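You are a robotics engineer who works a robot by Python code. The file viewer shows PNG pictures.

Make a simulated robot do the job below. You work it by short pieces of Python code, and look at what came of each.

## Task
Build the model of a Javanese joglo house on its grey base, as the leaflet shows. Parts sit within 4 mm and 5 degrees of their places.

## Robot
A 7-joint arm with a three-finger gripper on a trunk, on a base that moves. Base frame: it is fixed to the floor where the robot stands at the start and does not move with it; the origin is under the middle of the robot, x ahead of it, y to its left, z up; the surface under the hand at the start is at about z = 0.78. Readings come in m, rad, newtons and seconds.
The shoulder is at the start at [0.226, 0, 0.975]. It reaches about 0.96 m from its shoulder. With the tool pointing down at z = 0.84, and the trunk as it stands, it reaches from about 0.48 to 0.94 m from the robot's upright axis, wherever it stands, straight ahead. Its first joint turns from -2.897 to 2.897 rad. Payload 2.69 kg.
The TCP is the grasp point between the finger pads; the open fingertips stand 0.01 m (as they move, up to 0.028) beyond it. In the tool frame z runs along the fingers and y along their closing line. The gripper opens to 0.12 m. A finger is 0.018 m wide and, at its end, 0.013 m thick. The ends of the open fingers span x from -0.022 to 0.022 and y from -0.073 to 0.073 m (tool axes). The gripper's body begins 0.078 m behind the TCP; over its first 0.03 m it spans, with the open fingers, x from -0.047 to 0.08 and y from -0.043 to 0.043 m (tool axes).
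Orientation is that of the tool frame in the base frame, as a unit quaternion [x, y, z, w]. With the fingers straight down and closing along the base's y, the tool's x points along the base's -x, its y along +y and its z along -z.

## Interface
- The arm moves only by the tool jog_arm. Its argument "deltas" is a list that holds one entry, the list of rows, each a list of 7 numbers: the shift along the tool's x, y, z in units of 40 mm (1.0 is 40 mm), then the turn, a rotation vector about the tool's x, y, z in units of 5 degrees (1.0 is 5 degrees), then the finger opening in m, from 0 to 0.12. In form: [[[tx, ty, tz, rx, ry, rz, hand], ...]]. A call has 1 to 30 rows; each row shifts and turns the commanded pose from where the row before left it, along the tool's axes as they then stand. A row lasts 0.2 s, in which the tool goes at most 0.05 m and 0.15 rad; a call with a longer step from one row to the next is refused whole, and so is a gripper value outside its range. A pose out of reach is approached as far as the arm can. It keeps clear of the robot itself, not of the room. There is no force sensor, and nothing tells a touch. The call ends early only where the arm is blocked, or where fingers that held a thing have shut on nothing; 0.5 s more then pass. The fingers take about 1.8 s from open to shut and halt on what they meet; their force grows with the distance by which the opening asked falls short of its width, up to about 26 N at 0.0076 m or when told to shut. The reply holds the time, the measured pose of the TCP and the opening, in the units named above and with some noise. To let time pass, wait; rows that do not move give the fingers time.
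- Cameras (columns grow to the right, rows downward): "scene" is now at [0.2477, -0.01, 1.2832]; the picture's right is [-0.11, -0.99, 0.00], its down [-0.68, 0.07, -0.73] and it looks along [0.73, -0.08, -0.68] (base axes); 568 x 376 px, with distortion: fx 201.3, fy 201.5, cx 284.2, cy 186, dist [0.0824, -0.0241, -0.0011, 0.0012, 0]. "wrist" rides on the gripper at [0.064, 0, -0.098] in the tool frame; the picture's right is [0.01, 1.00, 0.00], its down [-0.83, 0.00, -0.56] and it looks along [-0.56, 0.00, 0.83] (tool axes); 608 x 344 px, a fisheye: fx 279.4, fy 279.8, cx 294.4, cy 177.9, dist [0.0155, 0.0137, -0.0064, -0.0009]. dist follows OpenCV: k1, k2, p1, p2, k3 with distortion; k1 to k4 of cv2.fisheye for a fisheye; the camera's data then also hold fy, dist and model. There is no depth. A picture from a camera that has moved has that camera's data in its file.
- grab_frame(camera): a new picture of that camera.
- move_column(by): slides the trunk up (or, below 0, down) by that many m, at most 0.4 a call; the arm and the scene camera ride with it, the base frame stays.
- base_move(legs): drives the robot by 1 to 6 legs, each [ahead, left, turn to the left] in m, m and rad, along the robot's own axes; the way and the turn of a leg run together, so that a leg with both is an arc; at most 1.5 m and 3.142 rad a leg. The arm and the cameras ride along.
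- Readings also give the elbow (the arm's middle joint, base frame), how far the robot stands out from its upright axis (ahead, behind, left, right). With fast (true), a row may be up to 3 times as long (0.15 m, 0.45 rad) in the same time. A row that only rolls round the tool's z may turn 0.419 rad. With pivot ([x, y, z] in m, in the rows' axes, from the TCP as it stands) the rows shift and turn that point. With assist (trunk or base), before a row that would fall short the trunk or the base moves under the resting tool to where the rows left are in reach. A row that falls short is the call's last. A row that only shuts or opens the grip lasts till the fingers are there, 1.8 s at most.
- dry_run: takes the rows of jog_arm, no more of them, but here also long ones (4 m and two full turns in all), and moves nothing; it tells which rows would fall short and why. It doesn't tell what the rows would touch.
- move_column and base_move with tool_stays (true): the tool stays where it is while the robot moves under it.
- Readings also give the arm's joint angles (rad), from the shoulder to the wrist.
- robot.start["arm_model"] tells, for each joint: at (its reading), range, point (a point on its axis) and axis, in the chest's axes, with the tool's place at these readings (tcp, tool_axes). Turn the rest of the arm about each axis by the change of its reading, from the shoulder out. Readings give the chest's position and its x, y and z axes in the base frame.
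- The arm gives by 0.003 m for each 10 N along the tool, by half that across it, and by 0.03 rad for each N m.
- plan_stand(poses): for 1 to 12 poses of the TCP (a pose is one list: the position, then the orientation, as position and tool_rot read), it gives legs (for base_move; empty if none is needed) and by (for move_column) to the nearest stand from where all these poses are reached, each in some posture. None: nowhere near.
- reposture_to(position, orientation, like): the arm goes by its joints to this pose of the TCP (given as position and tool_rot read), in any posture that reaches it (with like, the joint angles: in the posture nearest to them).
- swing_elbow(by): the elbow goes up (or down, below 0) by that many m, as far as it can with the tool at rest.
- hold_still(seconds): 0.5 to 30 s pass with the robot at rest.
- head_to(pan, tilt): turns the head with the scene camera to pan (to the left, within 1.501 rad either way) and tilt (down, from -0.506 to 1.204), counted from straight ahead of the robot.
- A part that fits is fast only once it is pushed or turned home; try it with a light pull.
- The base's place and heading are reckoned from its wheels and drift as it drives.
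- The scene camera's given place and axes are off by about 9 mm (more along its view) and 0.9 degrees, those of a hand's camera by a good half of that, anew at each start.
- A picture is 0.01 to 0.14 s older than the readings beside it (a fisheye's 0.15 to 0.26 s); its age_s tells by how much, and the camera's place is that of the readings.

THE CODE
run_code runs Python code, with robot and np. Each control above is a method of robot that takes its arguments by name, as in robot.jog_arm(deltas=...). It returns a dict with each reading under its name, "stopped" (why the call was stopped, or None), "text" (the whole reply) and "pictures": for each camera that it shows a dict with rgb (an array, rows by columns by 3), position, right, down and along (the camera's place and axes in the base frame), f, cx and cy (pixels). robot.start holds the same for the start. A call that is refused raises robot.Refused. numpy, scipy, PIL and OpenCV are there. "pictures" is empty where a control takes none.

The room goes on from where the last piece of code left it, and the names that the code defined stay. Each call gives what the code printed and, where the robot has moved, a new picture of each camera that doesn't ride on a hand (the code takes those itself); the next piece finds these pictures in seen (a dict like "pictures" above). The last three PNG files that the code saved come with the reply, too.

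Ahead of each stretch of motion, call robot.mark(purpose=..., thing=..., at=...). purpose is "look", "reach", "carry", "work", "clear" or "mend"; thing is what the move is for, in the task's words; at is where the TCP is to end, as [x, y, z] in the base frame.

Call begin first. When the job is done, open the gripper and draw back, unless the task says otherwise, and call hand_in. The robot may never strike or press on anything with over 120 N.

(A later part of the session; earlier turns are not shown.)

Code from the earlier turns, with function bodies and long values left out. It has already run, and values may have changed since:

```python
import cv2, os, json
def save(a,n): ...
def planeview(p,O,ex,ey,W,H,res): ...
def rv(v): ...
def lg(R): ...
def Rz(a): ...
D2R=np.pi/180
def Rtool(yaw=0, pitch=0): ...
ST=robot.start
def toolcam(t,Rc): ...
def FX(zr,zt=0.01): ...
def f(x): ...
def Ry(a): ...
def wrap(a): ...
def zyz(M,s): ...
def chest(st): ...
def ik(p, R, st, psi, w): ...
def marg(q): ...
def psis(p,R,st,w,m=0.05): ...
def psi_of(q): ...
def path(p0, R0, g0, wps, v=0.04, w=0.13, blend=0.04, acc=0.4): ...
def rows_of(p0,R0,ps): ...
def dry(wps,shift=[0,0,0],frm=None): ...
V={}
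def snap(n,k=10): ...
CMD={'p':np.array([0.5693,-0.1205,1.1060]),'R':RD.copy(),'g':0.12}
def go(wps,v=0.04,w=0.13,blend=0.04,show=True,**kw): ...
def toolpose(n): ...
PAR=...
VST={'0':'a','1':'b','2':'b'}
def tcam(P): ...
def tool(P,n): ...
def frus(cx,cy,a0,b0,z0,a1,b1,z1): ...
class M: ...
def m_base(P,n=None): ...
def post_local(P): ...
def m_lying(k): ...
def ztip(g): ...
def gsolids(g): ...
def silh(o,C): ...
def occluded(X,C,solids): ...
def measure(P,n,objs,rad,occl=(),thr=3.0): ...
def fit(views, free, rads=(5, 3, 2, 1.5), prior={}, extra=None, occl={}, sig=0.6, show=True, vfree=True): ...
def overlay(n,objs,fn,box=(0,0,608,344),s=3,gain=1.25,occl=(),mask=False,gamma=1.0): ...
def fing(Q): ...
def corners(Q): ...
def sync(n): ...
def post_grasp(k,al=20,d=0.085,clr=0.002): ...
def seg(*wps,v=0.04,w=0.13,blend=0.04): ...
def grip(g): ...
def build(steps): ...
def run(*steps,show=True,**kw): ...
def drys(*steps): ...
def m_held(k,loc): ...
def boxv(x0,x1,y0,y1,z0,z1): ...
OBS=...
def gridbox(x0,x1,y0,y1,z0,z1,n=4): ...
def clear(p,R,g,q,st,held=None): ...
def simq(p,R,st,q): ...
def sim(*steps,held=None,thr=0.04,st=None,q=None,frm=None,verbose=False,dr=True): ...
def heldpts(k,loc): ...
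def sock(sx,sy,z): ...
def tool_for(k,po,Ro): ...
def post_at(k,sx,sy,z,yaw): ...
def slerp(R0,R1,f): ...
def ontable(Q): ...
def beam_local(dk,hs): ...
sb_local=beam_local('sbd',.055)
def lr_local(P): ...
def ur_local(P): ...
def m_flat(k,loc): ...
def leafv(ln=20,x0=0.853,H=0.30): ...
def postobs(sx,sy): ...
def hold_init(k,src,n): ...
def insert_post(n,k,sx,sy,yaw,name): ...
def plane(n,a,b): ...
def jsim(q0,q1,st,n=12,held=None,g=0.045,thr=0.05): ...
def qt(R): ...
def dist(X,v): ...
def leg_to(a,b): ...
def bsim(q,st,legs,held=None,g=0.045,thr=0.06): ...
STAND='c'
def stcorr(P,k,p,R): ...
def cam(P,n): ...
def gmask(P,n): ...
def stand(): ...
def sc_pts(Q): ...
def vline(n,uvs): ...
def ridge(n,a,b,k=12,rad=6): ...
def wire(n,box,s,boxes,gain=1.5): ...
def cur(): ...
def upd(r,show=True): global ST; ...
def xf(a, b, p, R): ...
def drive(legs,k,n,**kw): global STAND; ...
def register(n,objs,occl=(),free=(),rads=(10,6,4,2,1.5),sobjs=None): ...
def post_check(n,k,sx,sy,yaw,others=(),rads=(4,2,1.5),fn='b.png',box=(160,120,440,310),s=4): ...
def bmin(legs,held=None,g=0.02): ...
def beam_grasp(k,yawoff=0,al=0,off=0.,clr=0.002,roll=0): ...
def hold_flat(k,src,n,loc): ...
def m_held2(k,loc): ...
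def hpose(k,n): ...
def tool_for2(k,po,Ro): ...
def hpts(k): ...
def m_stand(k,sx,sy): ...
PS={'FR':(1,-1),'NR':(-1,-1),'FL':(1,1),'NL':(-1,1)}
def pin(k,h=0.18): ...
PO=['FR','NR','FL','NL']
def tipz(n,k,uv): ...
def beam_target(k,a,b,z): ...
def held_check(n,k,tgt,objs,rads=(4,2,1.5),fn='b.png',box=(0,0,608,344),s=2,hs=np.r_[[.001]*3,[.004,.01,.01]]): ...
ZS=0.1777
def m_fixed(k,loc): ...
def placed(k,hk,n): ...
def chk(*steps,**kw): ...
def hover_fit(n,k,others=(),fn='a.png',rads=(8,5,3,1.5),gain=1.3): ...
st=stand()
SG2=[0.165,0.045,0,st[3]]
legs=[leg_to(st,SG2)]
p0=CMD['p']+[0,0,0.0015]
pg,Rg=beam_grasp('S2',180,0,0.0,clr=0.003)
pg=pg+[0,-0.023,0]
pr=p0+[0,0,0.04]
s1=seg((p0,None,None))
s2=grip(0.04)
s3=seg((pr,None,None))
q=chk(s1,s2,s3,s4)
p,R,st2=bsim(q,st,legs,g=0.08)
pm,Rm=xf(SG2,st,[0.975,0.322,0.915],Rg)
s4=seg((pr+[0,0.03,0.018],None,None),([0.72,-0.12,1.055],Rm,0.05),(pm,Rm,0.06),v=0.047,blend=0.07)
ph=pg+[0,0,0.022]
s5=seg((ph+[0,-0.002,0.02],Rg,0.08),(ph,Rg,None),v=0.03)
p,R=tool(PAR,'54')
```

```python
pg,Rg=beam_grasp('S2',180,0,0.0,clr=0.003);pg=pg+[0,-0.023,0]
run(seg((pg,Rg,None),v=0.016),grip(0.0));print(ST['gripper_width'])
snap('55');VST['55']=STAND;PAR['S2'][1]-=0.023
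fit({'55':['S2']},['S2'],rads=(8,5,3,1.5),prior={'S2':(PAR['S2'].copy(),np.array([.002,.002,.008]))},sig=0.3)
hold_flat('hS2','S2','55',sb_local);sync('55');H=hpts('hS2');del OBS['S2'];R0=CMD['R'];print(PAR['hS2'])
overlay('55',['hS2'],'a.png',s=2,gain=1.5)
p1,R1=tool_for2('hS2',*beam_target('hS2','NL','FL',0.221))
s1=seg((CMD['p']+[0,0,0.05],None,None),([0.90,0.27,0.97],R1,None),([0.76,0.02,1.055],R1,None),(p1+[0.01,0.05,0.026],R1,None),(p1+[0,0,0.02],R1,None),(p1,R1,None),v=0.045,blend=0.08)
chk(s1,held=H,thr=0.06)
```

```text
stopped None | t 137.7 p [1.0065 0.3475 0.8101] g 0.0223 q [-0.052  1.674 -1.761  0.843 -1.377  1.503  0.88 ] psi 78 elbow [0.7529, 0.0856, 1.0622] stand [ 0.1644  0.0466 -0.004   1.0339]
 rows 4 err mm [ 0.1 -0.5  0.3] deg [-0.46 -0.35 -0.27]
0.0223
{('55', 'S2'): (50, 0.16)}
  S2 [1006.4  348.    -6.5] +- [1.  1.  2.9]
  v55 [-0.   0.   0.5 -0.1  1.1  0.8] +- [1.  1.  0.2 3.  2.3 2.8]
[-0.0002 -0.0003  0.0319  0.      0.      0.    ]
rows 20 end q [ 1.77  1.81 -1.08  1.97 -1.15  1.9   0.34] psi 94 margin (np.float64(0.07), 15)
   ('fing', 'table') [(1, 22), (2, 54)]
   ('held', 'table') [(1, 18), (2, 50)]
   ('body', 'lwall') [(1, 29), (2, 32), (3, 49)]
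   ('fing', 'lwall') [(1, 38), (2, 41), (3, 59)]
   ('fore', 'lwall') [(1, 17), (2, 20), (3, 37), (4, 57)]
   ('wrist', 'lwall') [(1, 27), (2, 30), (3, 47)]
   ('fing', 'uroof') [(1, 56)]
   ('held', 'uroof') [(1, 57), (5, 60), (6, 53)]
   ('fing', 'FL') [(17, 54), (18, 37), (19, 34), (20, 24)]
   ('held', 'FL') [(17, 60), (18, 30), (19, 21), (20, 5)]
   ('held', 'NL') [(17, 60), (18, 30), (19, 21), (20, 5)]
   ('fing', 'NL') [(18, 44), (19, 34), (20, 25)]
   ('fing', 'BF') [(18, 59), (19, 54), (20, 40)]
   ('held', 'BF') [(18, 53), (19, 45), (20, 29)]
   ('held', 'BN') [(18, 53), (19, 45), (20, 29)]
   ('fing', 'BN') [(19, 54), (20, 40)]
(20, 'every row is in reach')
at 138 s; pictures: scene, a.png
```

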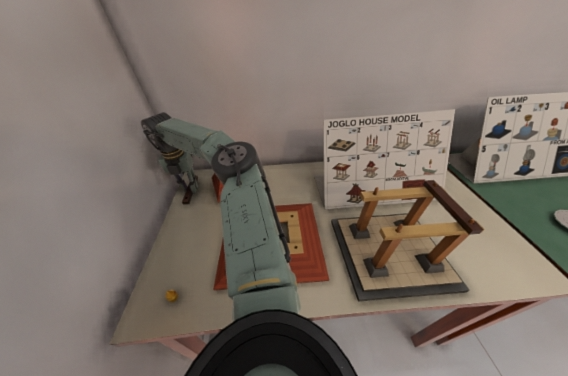

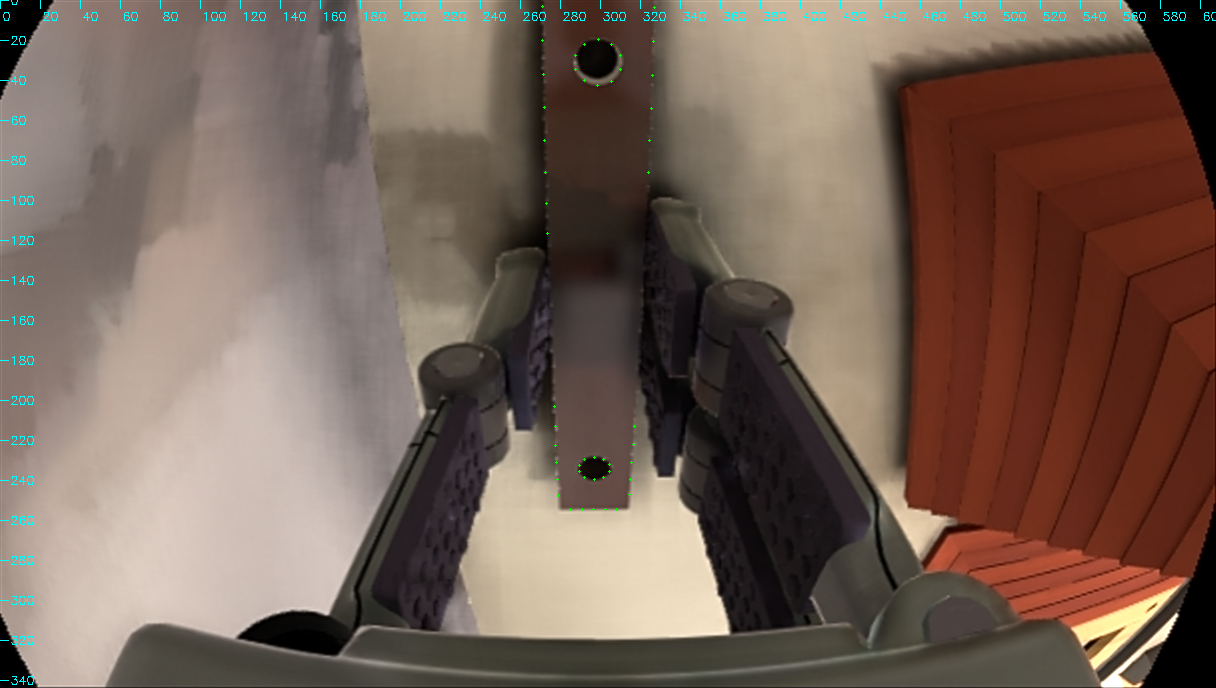

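```python
robot.mark(purpose='carry',thing='second short beam onto the left-hand pins',at=(p1-[0,0,.029]).tolist())
run(s1,grip(0.0))
PAR['SR'][2]=PAR['tz'][0]+ZS+.014
held_check('56','hS2',beam_target('hS2','NL','FL',ZS+.014),['base','BF','BN','SR']+PO,rads=(8,5,3,1.5),s=2.5)
```

```text
stopped None | t 142.3 p [ 0.6825 -0.2182  1.0333] g 0.0223 q [ 1.813  1.916 -1.138  1.974 -1.084  1.803  0.284] psi 86 elbow [0.3386, -0.2906, 1.1702] stand [ 0.1651  0.0467 -0.004   1.0329]
 rows 21 err mm [1.3 1.9 1.6] deg [-0.19  0.03  0.2 ]
{('56', 'base'): (186, 0.11), ('56', 'BF'): (54, 0.19), ('56', 'BN'): (17, 0.29), ('56', 'SR'): (92, 0.26), ('56', 'FR'): (2, 0.34), ('56', 'NR'): (35, 0.16), ('56', 'hS2'): (51, 0.12)}
  hS2 [-0.4 -0.2 32.2  0.  -2.7 -0.1] +- [0.1 0.1 0.2 3.9 2.9 0.6]
  v56 [ 1.1 -0.6 -0.3  0.9  4.   1.1] +- [0.1 0.1 0.1 0.4 0.3 0.3]
part-target mm [ 2.3  1.1 30.1] deg [-0.14  0.43  0.3 ]
at 142 s; pictures: scene, b.png
```

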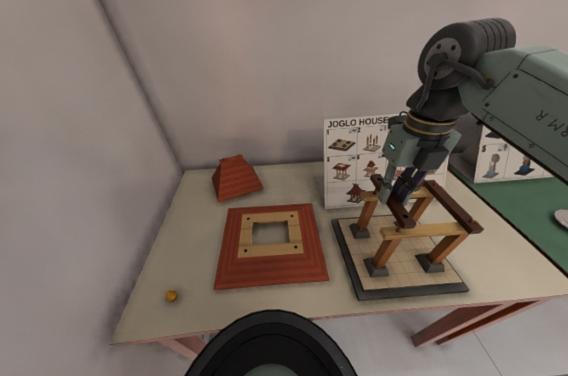

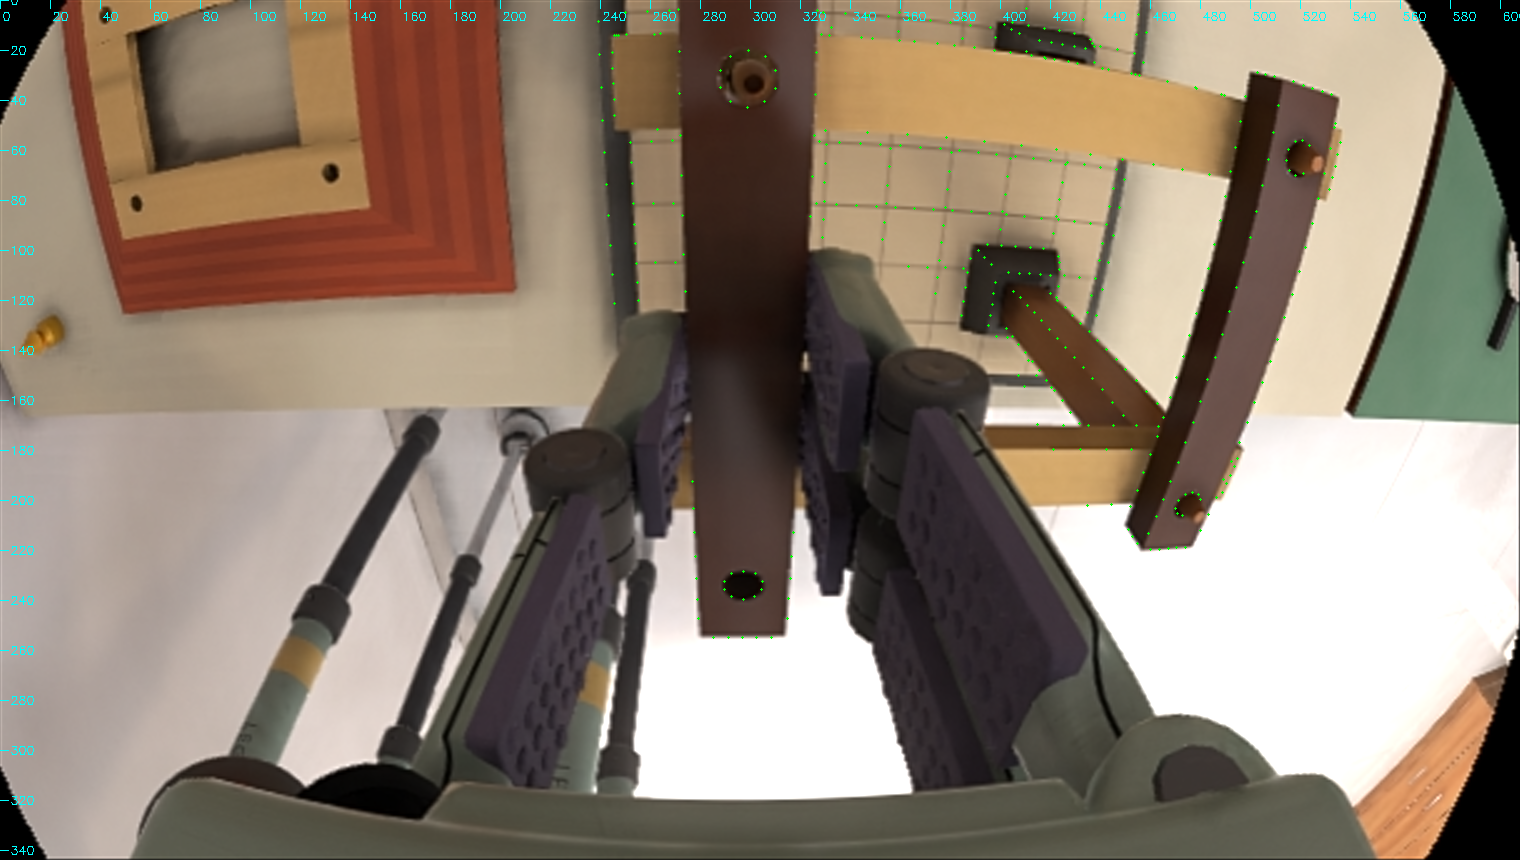

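```python
sync('56');pa,R1=tool_for2('hS2',*beam_target('hS2','NL','FL',0.215));p1,_=tool_for2('hS2',*beam_target('hS2','NL','FL',ZS+.014-0.002))
run(seg((pa,R1,None),(p1,R1,None),v=0.007,blend=0.002))
held_check('57','hS2',beam_target('hS2','NL','FL',ZS+.014),['base','BF','BN','SR']+PO,rads=(6,3,1.5))
# finger back profile, from the picture with open fingers
c=tcam(PAR);c['rgb']=V['54']['rgb'];a=planeview(c,[0.009,-0.075,-0.04],[0,1,0],[0,0,1],500,750,0.0001)*1.6
c['rgb']=V['54']['rgb'];b=planeview(c,[0.022,0.025,-0.04],[0,1,0],[0,0,1],500,750,0.0001)*1.6
p,R=tool(PAR,'0');d=planeview(cam(PAR,'s0'),p+R@[0.009,-0.095,-0.054],R[:,1],R[:,2],500,750,0.0001)*1.6
im=np.clip(np.hstack([a,b,d]),0,255).astype(np.uint8).copy()
for x in range(0,1500,100):
    for y in range(0,750,100): cv2.drawMarker(im,(x+50,y),(0,255,255),cv2.MARKER_CROSS,7,1)
save(im,'a.png')
```

```text
stopped None | t 143.9 p [ 0.6801 -0.2213  1.0028] g 0.0223 q [ 1.831  1.874 -1.183  2.03  -1.134  1.758  0.3  ] psi 86 elbow [0.3341, -0.2928, 1.1517] stand [ 0.1648  0.0468 -0.004   1.0331]
 rows 7 err mm [-1.1 -1.4  2.1] deg [-0.18 -0.04 -0.25]
{('57', 'base'): (179, 0.1), ('57', 'BF'): (37, 0.23), ('57', 'BN'): (13, 0.18), ('57', 'SR'): (92, 0.28), ('57', 'NR'): (36, 0.17), ('57', 'hS2'): (43, 0.19)}
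  hS2 [-0.  -0.3 31.9 -0.1 -1.7 -1. ] +- [0.1 0.1 0.2 3.9 3.5 0.7]
  v57 [ 1.3  0.6  0.6 -0.5 -1.   1.9] +- [0.  0.1 0.  0.4 0.3 0.3]
part-target mm [ 0.9 -0.4  0.8] deg [-0.21 -0.19 -0.09]
at 144 s; pictures: scene, b.png, a.png
```

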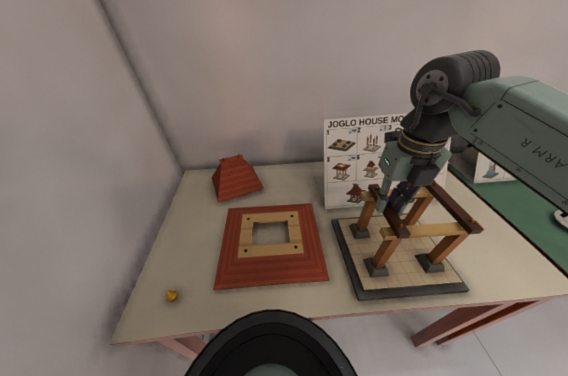

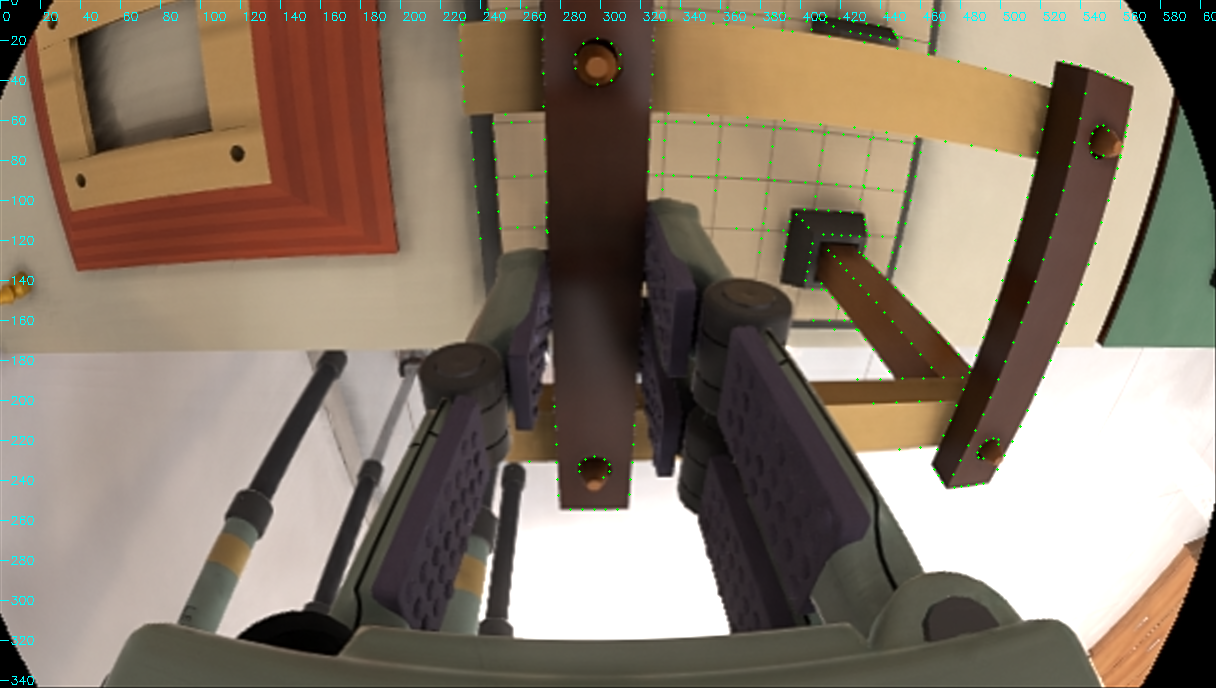

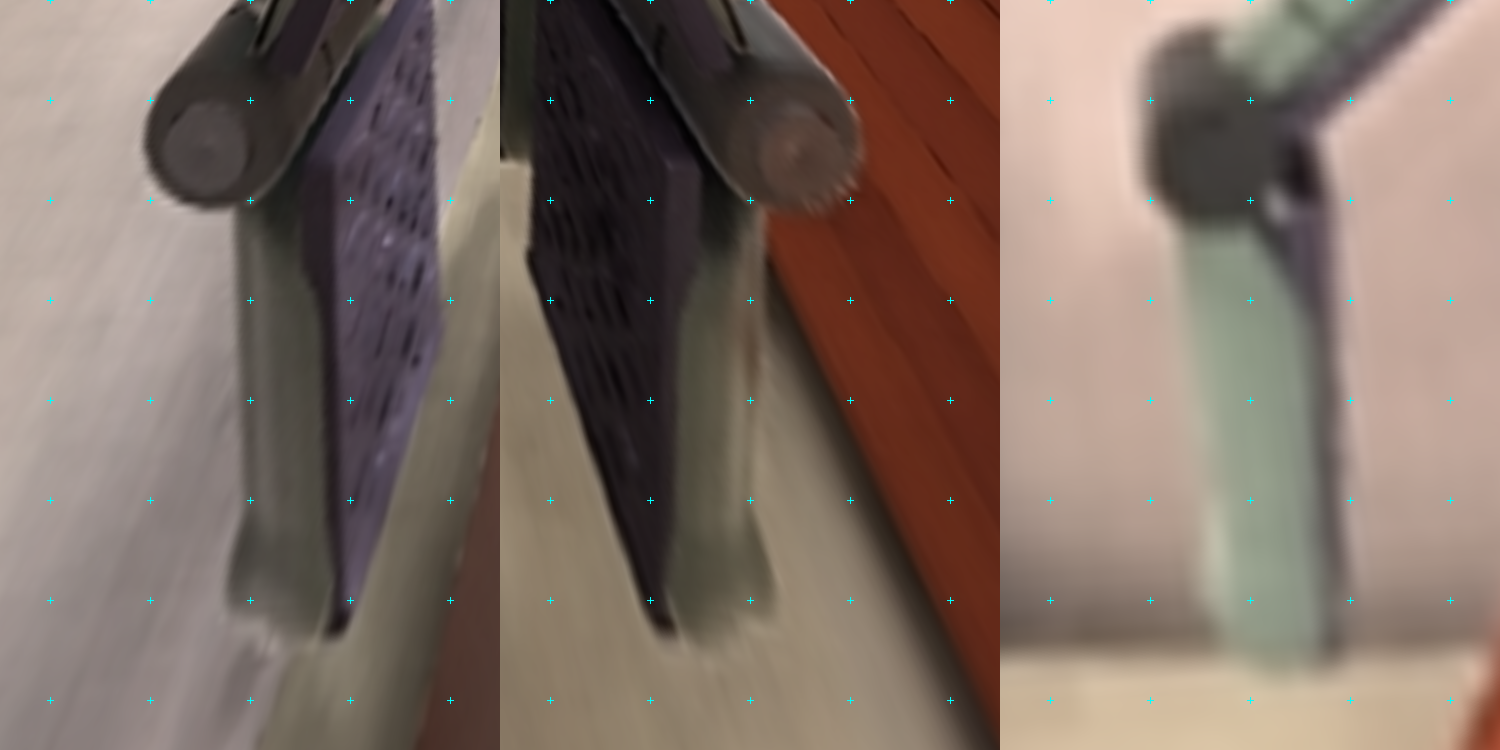

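```python
placed('SL','hS2','57');PAR['SL'][2]=PAR['tz'][0]+ZS+.014
p0=CMD['p']+[0,0,0.0015];R0=CMD['R'];Rg=Rtool(180+PAR['LR'][2]/D2R,0);pg=np.r_[PAR['LR'][:2],PAR['tz'][0]+0.0463];ph=pg+[0,0,0.035]
pr=p0+[0,0,0.035]
s1=seg((p0,None,None));s2=grip(0.04);s3=seg((pr,None,None))
s4=seg((pr+[0.005,0.09,0.005],None,0.045),(ph+[-0.005,-0.015,0.05],Rg,0.072),(ph+[0,0,0.012],Rg,None),(ph,Rg,None),v=0.045,blend=0.07)
chk(s1,s2,s3,s4)
robot.mark(purpose='clear',thing='second short beam',at=pr.tolist())
run(s1,s2,s3);snap('58');VST['58']=STAND
robot.mark(purpose='reach',thing='lower roof',at=pg.tolist())
run(s4,grip(0.072));hover_fit('59','LR',['base'],gain=1.2)
```

```text
rows 14 end q [ 1.16  1.99 -1.57  2.27 -1.24  1.3   1.09] psi 68 margin (np.float64(0.12), 12)
   ('fing', 'FL') [(1, 22), (2, 24), (3, 25), (4, 28), (5, 26), (6, 27)]
   ('fing', 'NL') [(1, 23), (2, 25), (3, 26), (4, 29), (5, 28), (6, 32)]
   ('fing', 'BF') [(1, 21), (2, 24), (3, 36)]
   ('fing', 'BN') [(1, 22), (2, 24), (3, 36)]
   ('fing', 'SL') [(1, -2), (2, 9), (3, 18), (4, 26), (5, 25), (6, 28)]
   ('fing', 'lroof') [(13, 34), (14, 17)]
(15, 'every row is in reach')
stopped None | t 145.7 p [ 0.6792 -0.2215  1.0367] g 0.0401 q [ 1.822  1.915 -1.126  1.965 -1.075  1.808  0.283] psi 86 elbow [0.3354, -0.2912, 1.1703] stand [ 0.1651  0.0467 -0.004   1.0329]
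 rows 5 err mm [-2.1 -1.6 -0.5] deg [ 0.39 -0.04 -0.36]
stopped None | t 148.2 p [0.7526 0.0468 0.8603] g 0.0721 q [ 1.155  1.873 -1.525  2.276 -1.314  1.412  1.129] psi 75 elbow [0.5606, -0.2658, 1.1436] stand [ 0.1644  0.0467 -0.004   1.0331]
 rows 11 err mm [-0.6 -0.7  0.2] deg [-0.23 -0.23  0.13]
{('59', 'LR'): (168, 0.22), ('59', 'base'): (213, 0.1)}
  LR [753.3  47.9 -28.7] +- [0.2 0.1 0.9]
  v59 [ 1.5  1.   0.2  1.4  3.7 -0.8] +- [0.2 0.1 0.  0.3 0.4 0.7]
tool-cmd [ 1.   0.7 -0.5] part moved [ 0.2  0.3 -1. ]
at 148 s; pictures: scene, a.png
```

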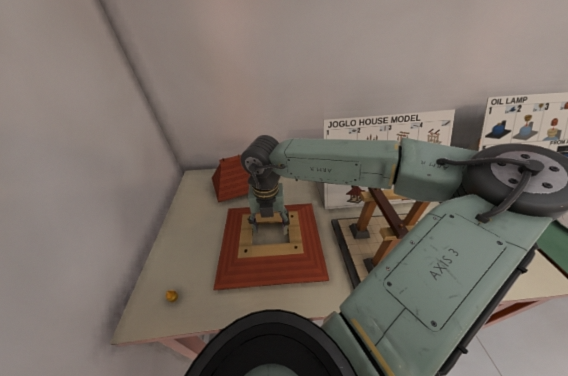

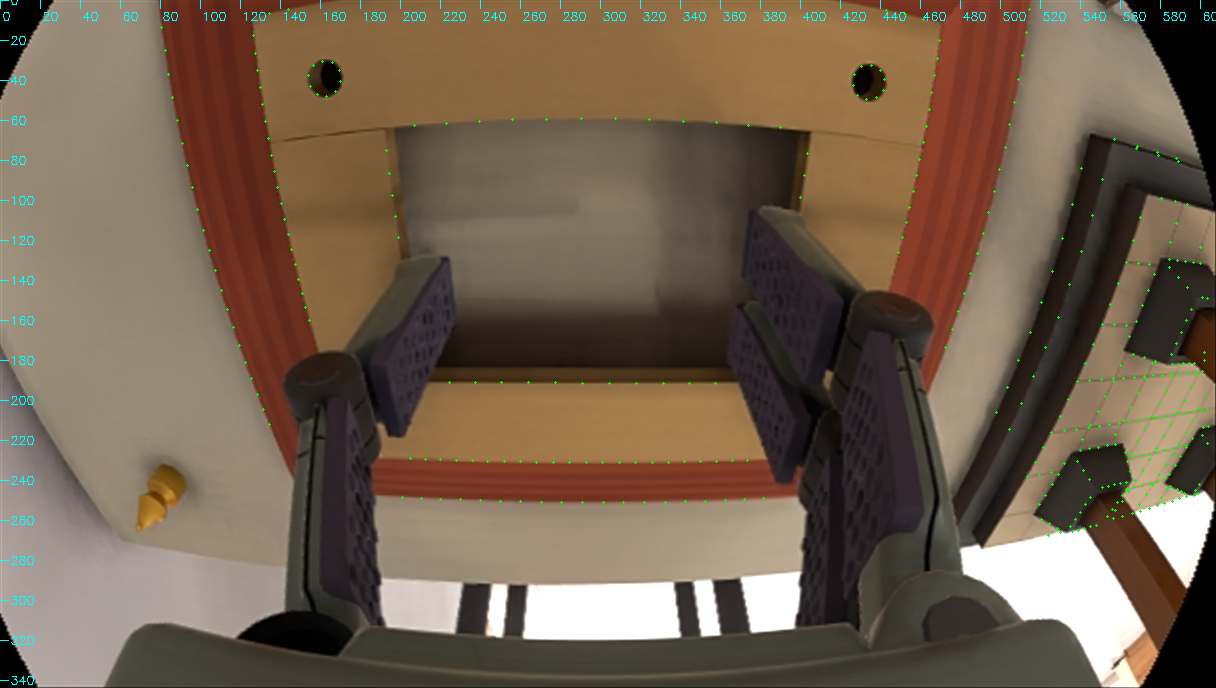

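```python
Rg=Rtool(180+PAR['LR'][2]/D2R,0);pg=np.r_[PAR['LR'][:2],PAR['tz'][0]+0.0463]
run(seg((pg,Rg,None),v=0.02),grip(0.098))
snap('60');VST['60']=STAND
fit({'60':['LR','base']},['LR'],rads=(5,3,1.5),prior={'LR':(PAR['LR'].copy(),np.array([.002,.002,.008]))},sig=0.3)
hold_flat('hLR','LR','60',lr_local);sync('60');H=hpts('hLR');print(PAR['hLR'])
overlay('60',['hLR','base'],'a.png',s=2)
```

```text
stopped None | t 149.9 p [0.7535 0.0457 0.8257] g 0.0976 q [ 1.147  1.834 -1.611  2.288 -1.396  1.361  1.148] psi 75 elbow [0.5653, -0.2639, 1.1275] stand [ 0.1645  0.0467 -0.004   1.0331]
 rows 5 err mm [ 0.2 -2.1  0.6] deg [ 0.34 -0.23 -0.27]
{('60', 'LR'): (123, 0.19), ('60', 'base'): (117, 0.15)}
  LR [753.   46.5 -37.3] +- [0.3 0.2 1.3]
  v60 [ 0.2 -1.5 -2.1 -1.   4.6 -1.5] +- [0.3 0.2 0.  0.4 0.4 1.2]
[-0.0007 -0.0017  0.0441  0.      0.      0.    ]
at 150 s; pictures: scene, a.png
```

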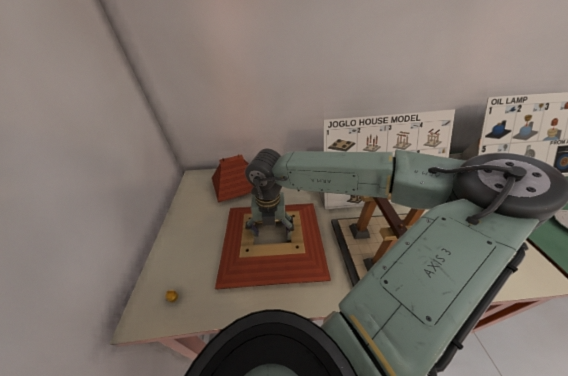

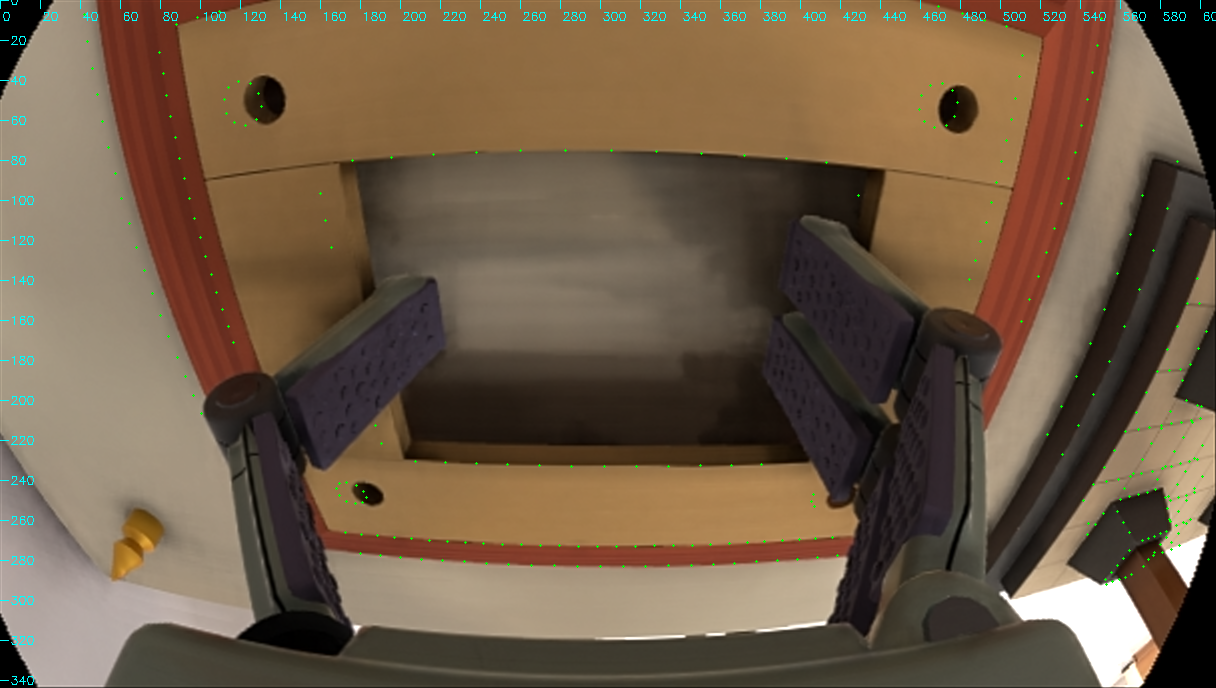

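```python
PAR['LR'][1]-=0.0038;PAR['v60']=np.zeros(6)
fit({'60':['LR','base']},['LR'],rads=(5,3,1.5),prior={'LR':(PAR['LR'].copy(),np.array([.003,.003,.01]))},sig=0.3)
hold_flat('hLR','LR','60',lr_local);sync('60');print(PAR['hLR'],CMD['p'][2]-PAR['tz'])
fit({'60':['hLR','base']},['hLR'],rads=(3,1.5),prior={'hLR':(PAR['hLR'].copy(),np.r_[[.003]*3,[.02]*3])},sig=0.3);print(hpose('hLR','60'),tool(PAR,'60')[0][2]-PAR['tz'])
def fingers(n,fn):
    c=tcam(PAR);c['rgb']=V[n]['rgb'];a=planeview(c,[0.009,-0.075,-0.04],[0,1,0],[0,0,1],500,750,0.0001)*1.6;b=planeview(c,[0.022,0.025,-0.04],[0,1,0],[0,0,1],500,750,0.0001)*1.6
    im=np.clip(np.hstack([a,b]),0,255).astype(np.uint8).copy()
    for x in range(0,1000,100):
        for y in range(0,750,100): cv2.drawMarker(im,(x+50,y),(0,255,255),cv2.MARKER_CROSS,7,1)
    save(im,fn)
fingers('60','b.png');overlay('60',['hLR','base'],'a.png',s=2)
```

```text
{('60', 'LR'): (177, 0.17), ('60', 'base'): (118, 0.18)}
  LR [752.4  41.2 -37.1] +- [0.4 0.2 1.3]
  v60 [-0.  -1.3 -1.6 -0.3  2.  -0.8] +- [0.4 0.2 0.  0.3 0.3 1.3]
[-0.001   0.0038  0.0445  0.      0.      0.    ] [0.0445]
{('60', 'hLR'): (177, 0.24), ('60', 'base'): (119, 0.09)}
  hLR [-1.   3.7 44.4 -4.4 -0.6 -2.4] +- [0.  0.  0.  0.5 0.4 0.4]
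  v60 [ 1.5  0.7  0.1  1.9  1.3 -1.6] +- [0.3 0.3 0.4 1.2 1.2 1.3]
(array([0.754 , 0.0435, 0.7806]), array([[ 0.9994,  0.0355,  0.0001],
       [-0.0355,  0.9994,  0.0022],
       [-0.0001, -0.0022,  1.    ]])) [0.0463]
at 150 s; pictures: b.png, a.png
```

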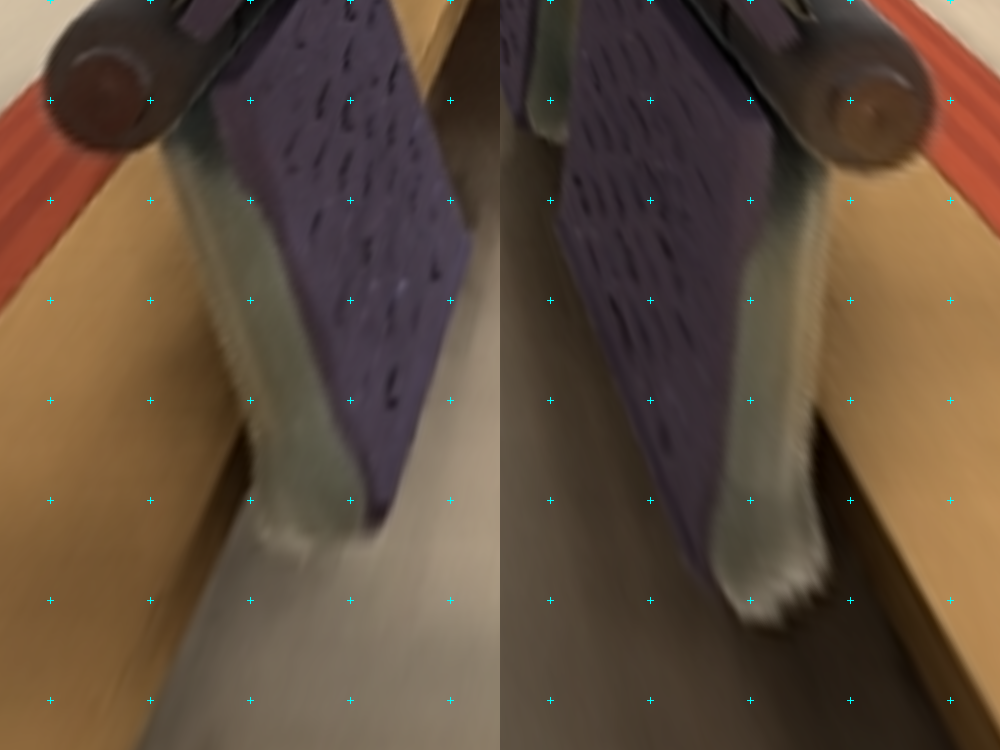

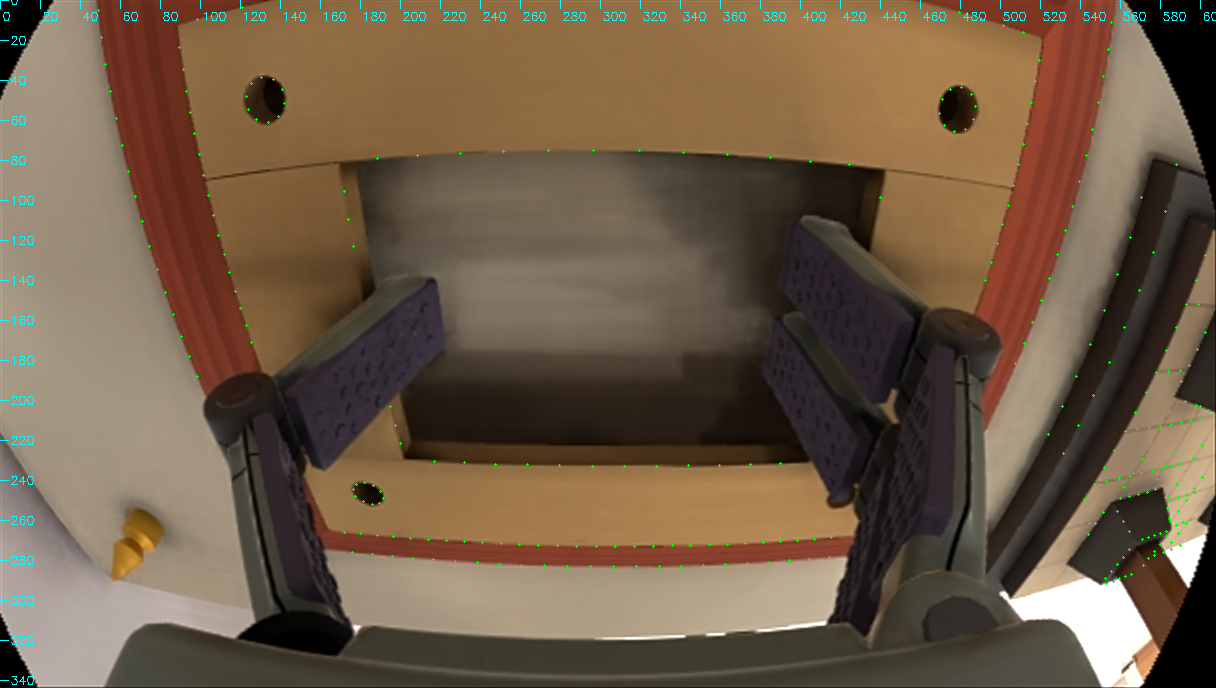

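```python
sync('60');p1=CMD['p'].copy();p1[2]=PAR['tz'][0]+0.027
run(seg((p1,None,0.089),v=0.009),grip(0.089))
def roof_state(n,others=['base']):
    snap(n);VST[n]=STAND
    fit({n:others},[],rads=(5,3,1.5),sig=0.3,occl={n:['hLR']},show=False)
    fit({n:['hLR']+others},['hLR'],rads=(10,6,3,1.5),prior={'hLR':(PAR['hLR'].copy(),np.r_[[.003]*3,[.02]*3])},sig=0.3);p,R=hpose('hLR',n);print('roof',p,lg(R)/D2R,'tcp h',tool(PAR,n)[0][2]-PAR['tz'])
    fingers(n,'b.png');overlay(n,['hLR']+others,'a.png',s=2)
PAR['hLR'][1:3]=[0.002,0.027];roof_state('61')
```

```text
stopped None | t 151.4 p [0.7541 0.0459 0.8076] g 0.0908 q [ 1.141  1.815 -1.655  2.293 -1.443  1.335  1.161] psi 75 elbow [0.5663, -0.2656, 1.1174] stand [ 0.1643  0.0466 -0.0041  1.0331]
 rows 5 err mm [-0.9 -0.9  1.8] deg [ 0.21 -0.32 -0.01]
{('61', 'hLR'): (171, 0.2), ('61', 'base'): (81, 0.08)}
  hLR [-1.5  5.  29.8 -3.2 -6.  -1. ] +- [0.  0.  0.  0.5 0.3 0.4]
  v61 [1.1 0.5 0.9 1.1 1.3 1.6] +- [0.5 0.5 0.5 1.7 1.5 1.8]
roof [0.7536 0.0419 0.7783] [ 0.1882  0.0598 -2.0759] tcp h [0.0295]
at 151 s; pictures: scene, b.png, a.png
```

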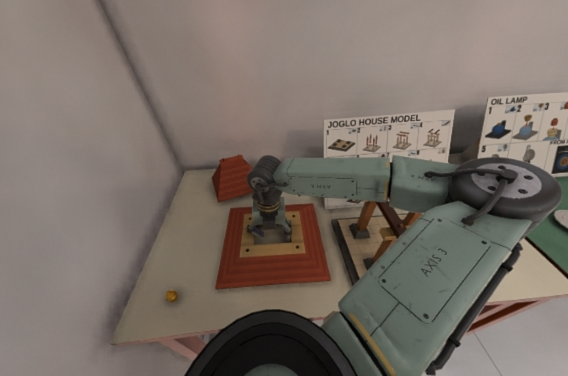

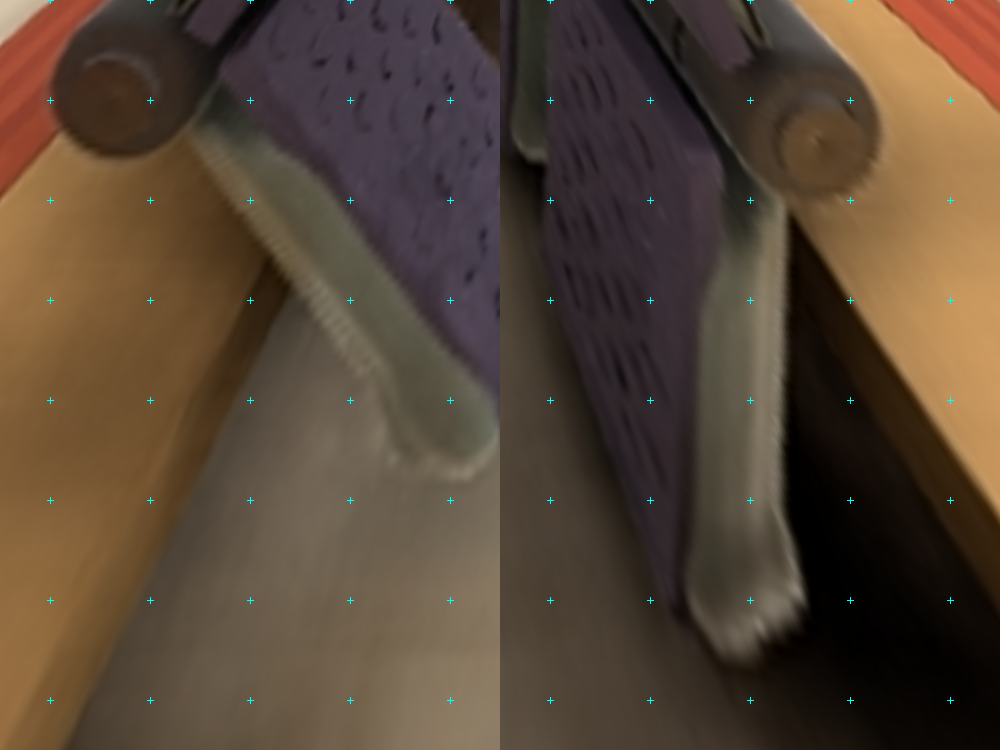

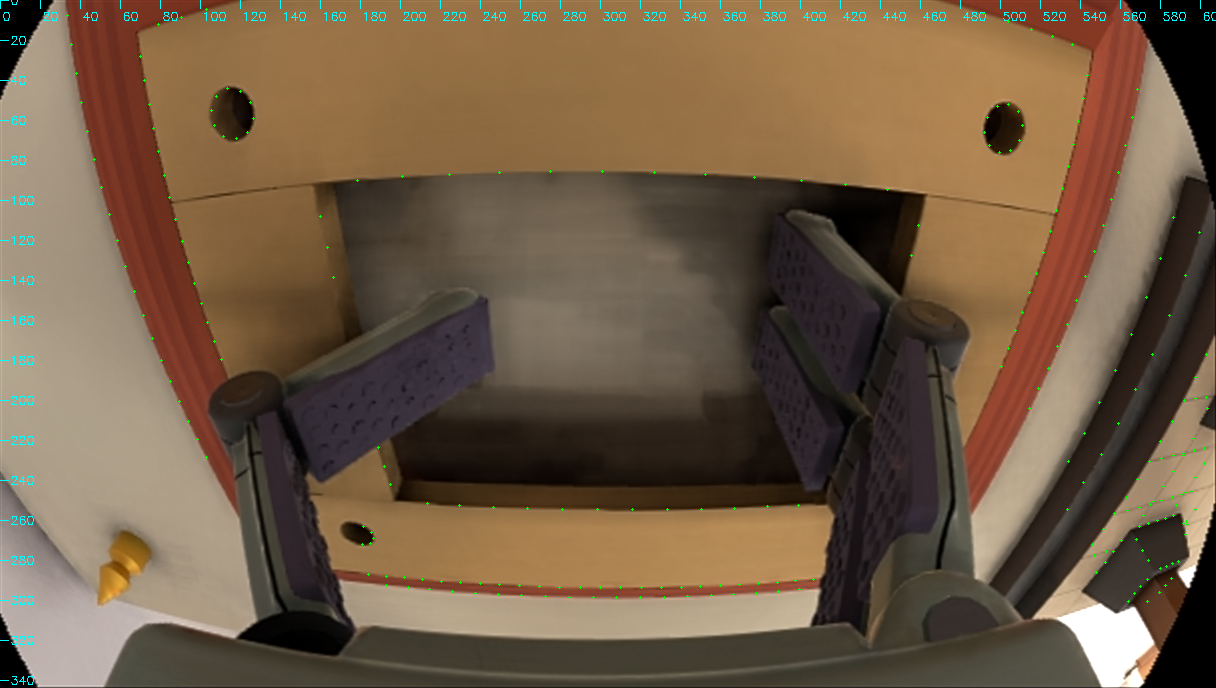

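```python
pr_,Rr_=hpose('hLR','61');pt,_=tool(PAR,'61')
p1=CMD['p']+np.r_[(pr_-pt)[:2],0.002]
robot.mark(purpose='mend',thing='grip inside the lower roof',at=p1.tolist())
run(seg((p1,None,0.072),v=0.005),grip(0.072),grip(0.085))
PAR['hLR'][:3]=[0,0.001,0.029];roof_state('62')
```

```text
stopped None | t 157.3 p [0.7524 0.0425 0.8064] g 0.0795 q [ 1.145  1.819 -1.658  2.292 -1.436  1.342  1.152] psi 75 elbow [0.5652, -0.2655, 1.1172] stand [ 0.1645  0.0467 -0.004   1.0331]
 rows 5 err mm [-1.1  0.3 -1.4] deg [-0.36  0.14 -0.01]
{('62', 'hLR'): (167, 0.24), ('62', 'base'): (92, 0.1)}
  hLR [ 0.5  0.9 28.5  5.9  2.2 -2.2] +- [0.  0.  0.  0.5 0.4 0.5]
  v62 [ 1.2 -0.4  1.2  1.6  0.7 -1.2] +- [0.5 0.5 0.5 1.6 1.4 1.7]
roof [0.7538 0.0413 0.7791] [ 0.187   0.0485 -2.1263] tcp h [0.0289]
at 157 s; pictures: scene, b.png, a.png
```

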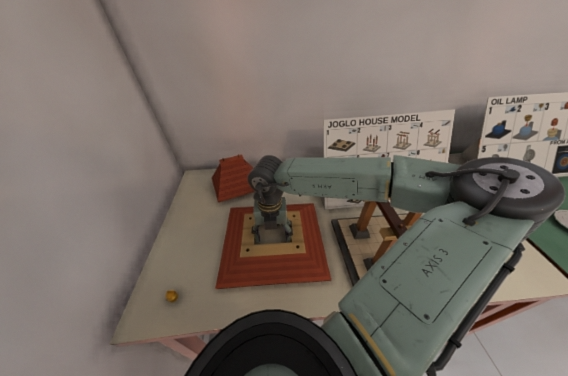

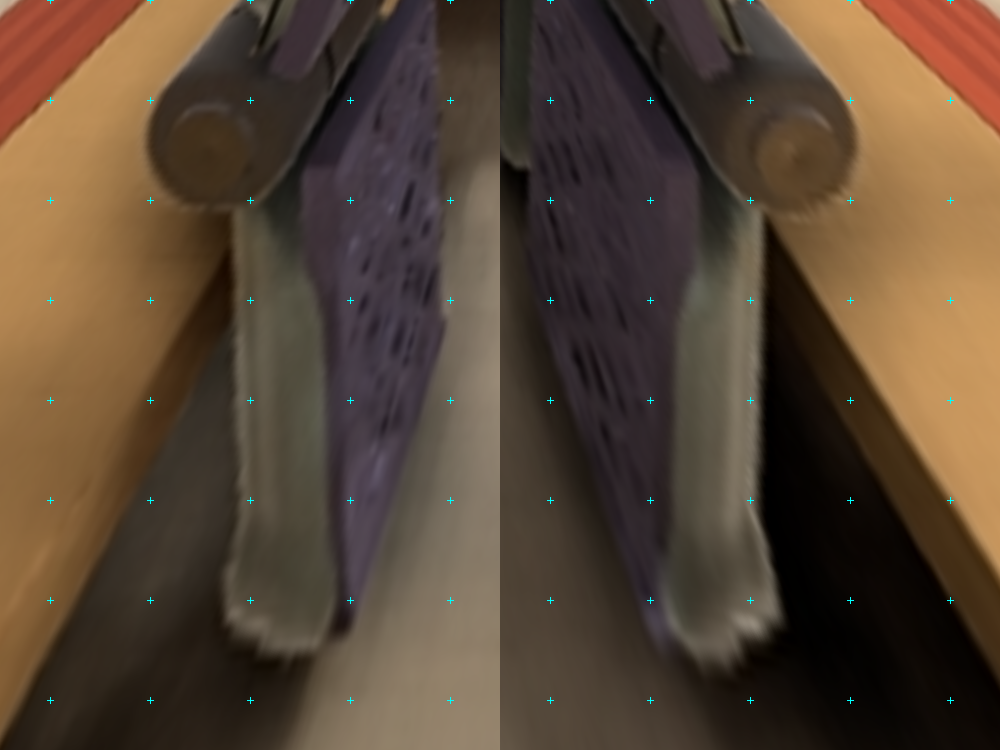

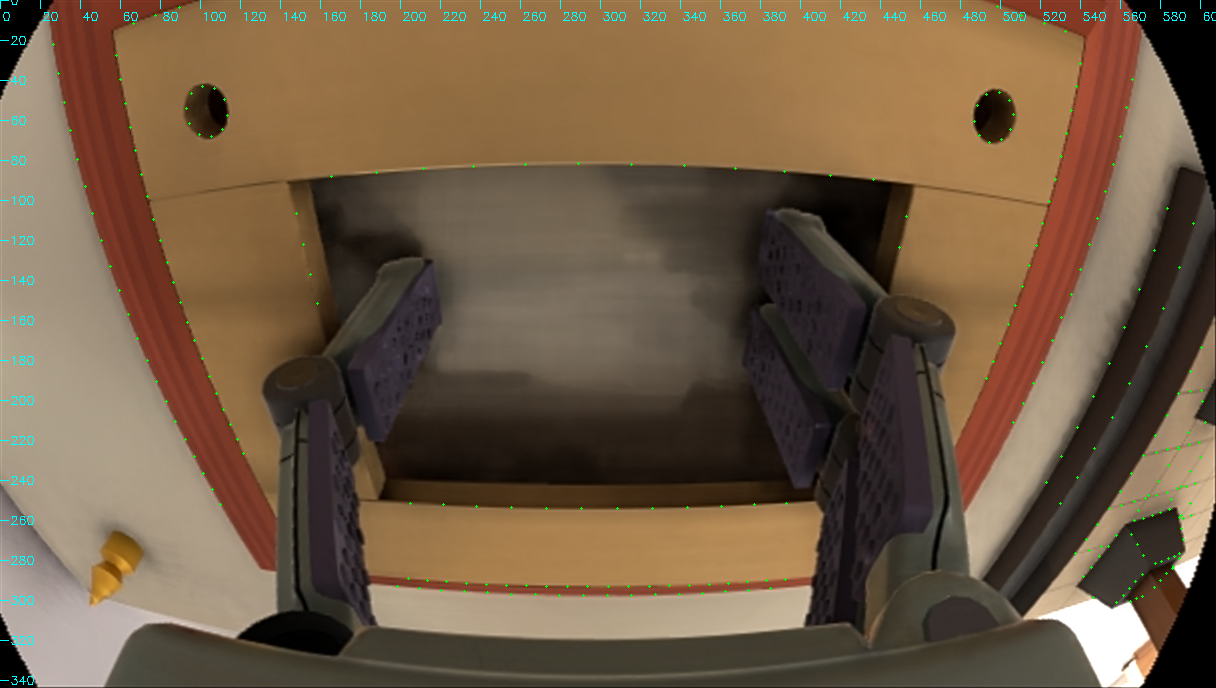

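```python
sync('62');h0=PAR['hLR'].copy();del OBS['lroof']
ZR=ZS+0.028-0.032
def roof_target(dz=0):
    P_=np.array([pin(k) for k in PO]);c=P_.mean(0);N=np.array([[PS[k][0]*.055,PS[k][1]*.07] for k in PO]);d=(P_-c)[:,:2]
    an=np.arctan2((N[:,0]*d[:,1]-N[:,1]*d[:,0]).sum(),(N*d).sum());c[2]=PAR['tz'][0]+ZR+dz;return c,Rz(an)
robot.mark(purpose='carry',thing='lower roof onto the four pins',at=tool_for2('hLR',*roof_target())[0].tolist())
run(seg((CMD['p']+[0,0,0.04],None,None),v=0.02))
roof_state('63');print((PAR['hLR']-h0)*1000)
```

```text
stopped None | t 158.5 p [0.7513 0.0421 0.8466] g 0.0795 q [ 1.169  1.866 -1.555  2.285 -1.335  1.389  1.129] psi 75 elbow [0.5552, -0.2671, 1.1404] stand [ 0.1644  0.0467 -0.004   1.0331]
 rows 4 err mm [-2.1 -0.  -1. ] deg [-0.09 -0.08  0.07]
{('63', 'hLR'): (166, 0.2), ('63', 'base'): (164, 0.08)}
  hLR [ 0.5  0.9 28.5  6.4  1.8 -2.2] +- [0.  0.  0.  0.5 0.4 0.5]
  v63 [ 1.5 -0.1 -1.6  2.5  2.7 -3. ] +- [0.3 0.2 0.3 0.9 1.  1. ]
roof [0.7531 0.0414 0.8165] [ 0.2515  0.1392 -2.2404] tcp h [0.0662]
[-0.0207  0.0352 -0.0004  0.5018 -0.3757 -0.0116]
at 158 s; pictures: scene, b.png, a.png
```

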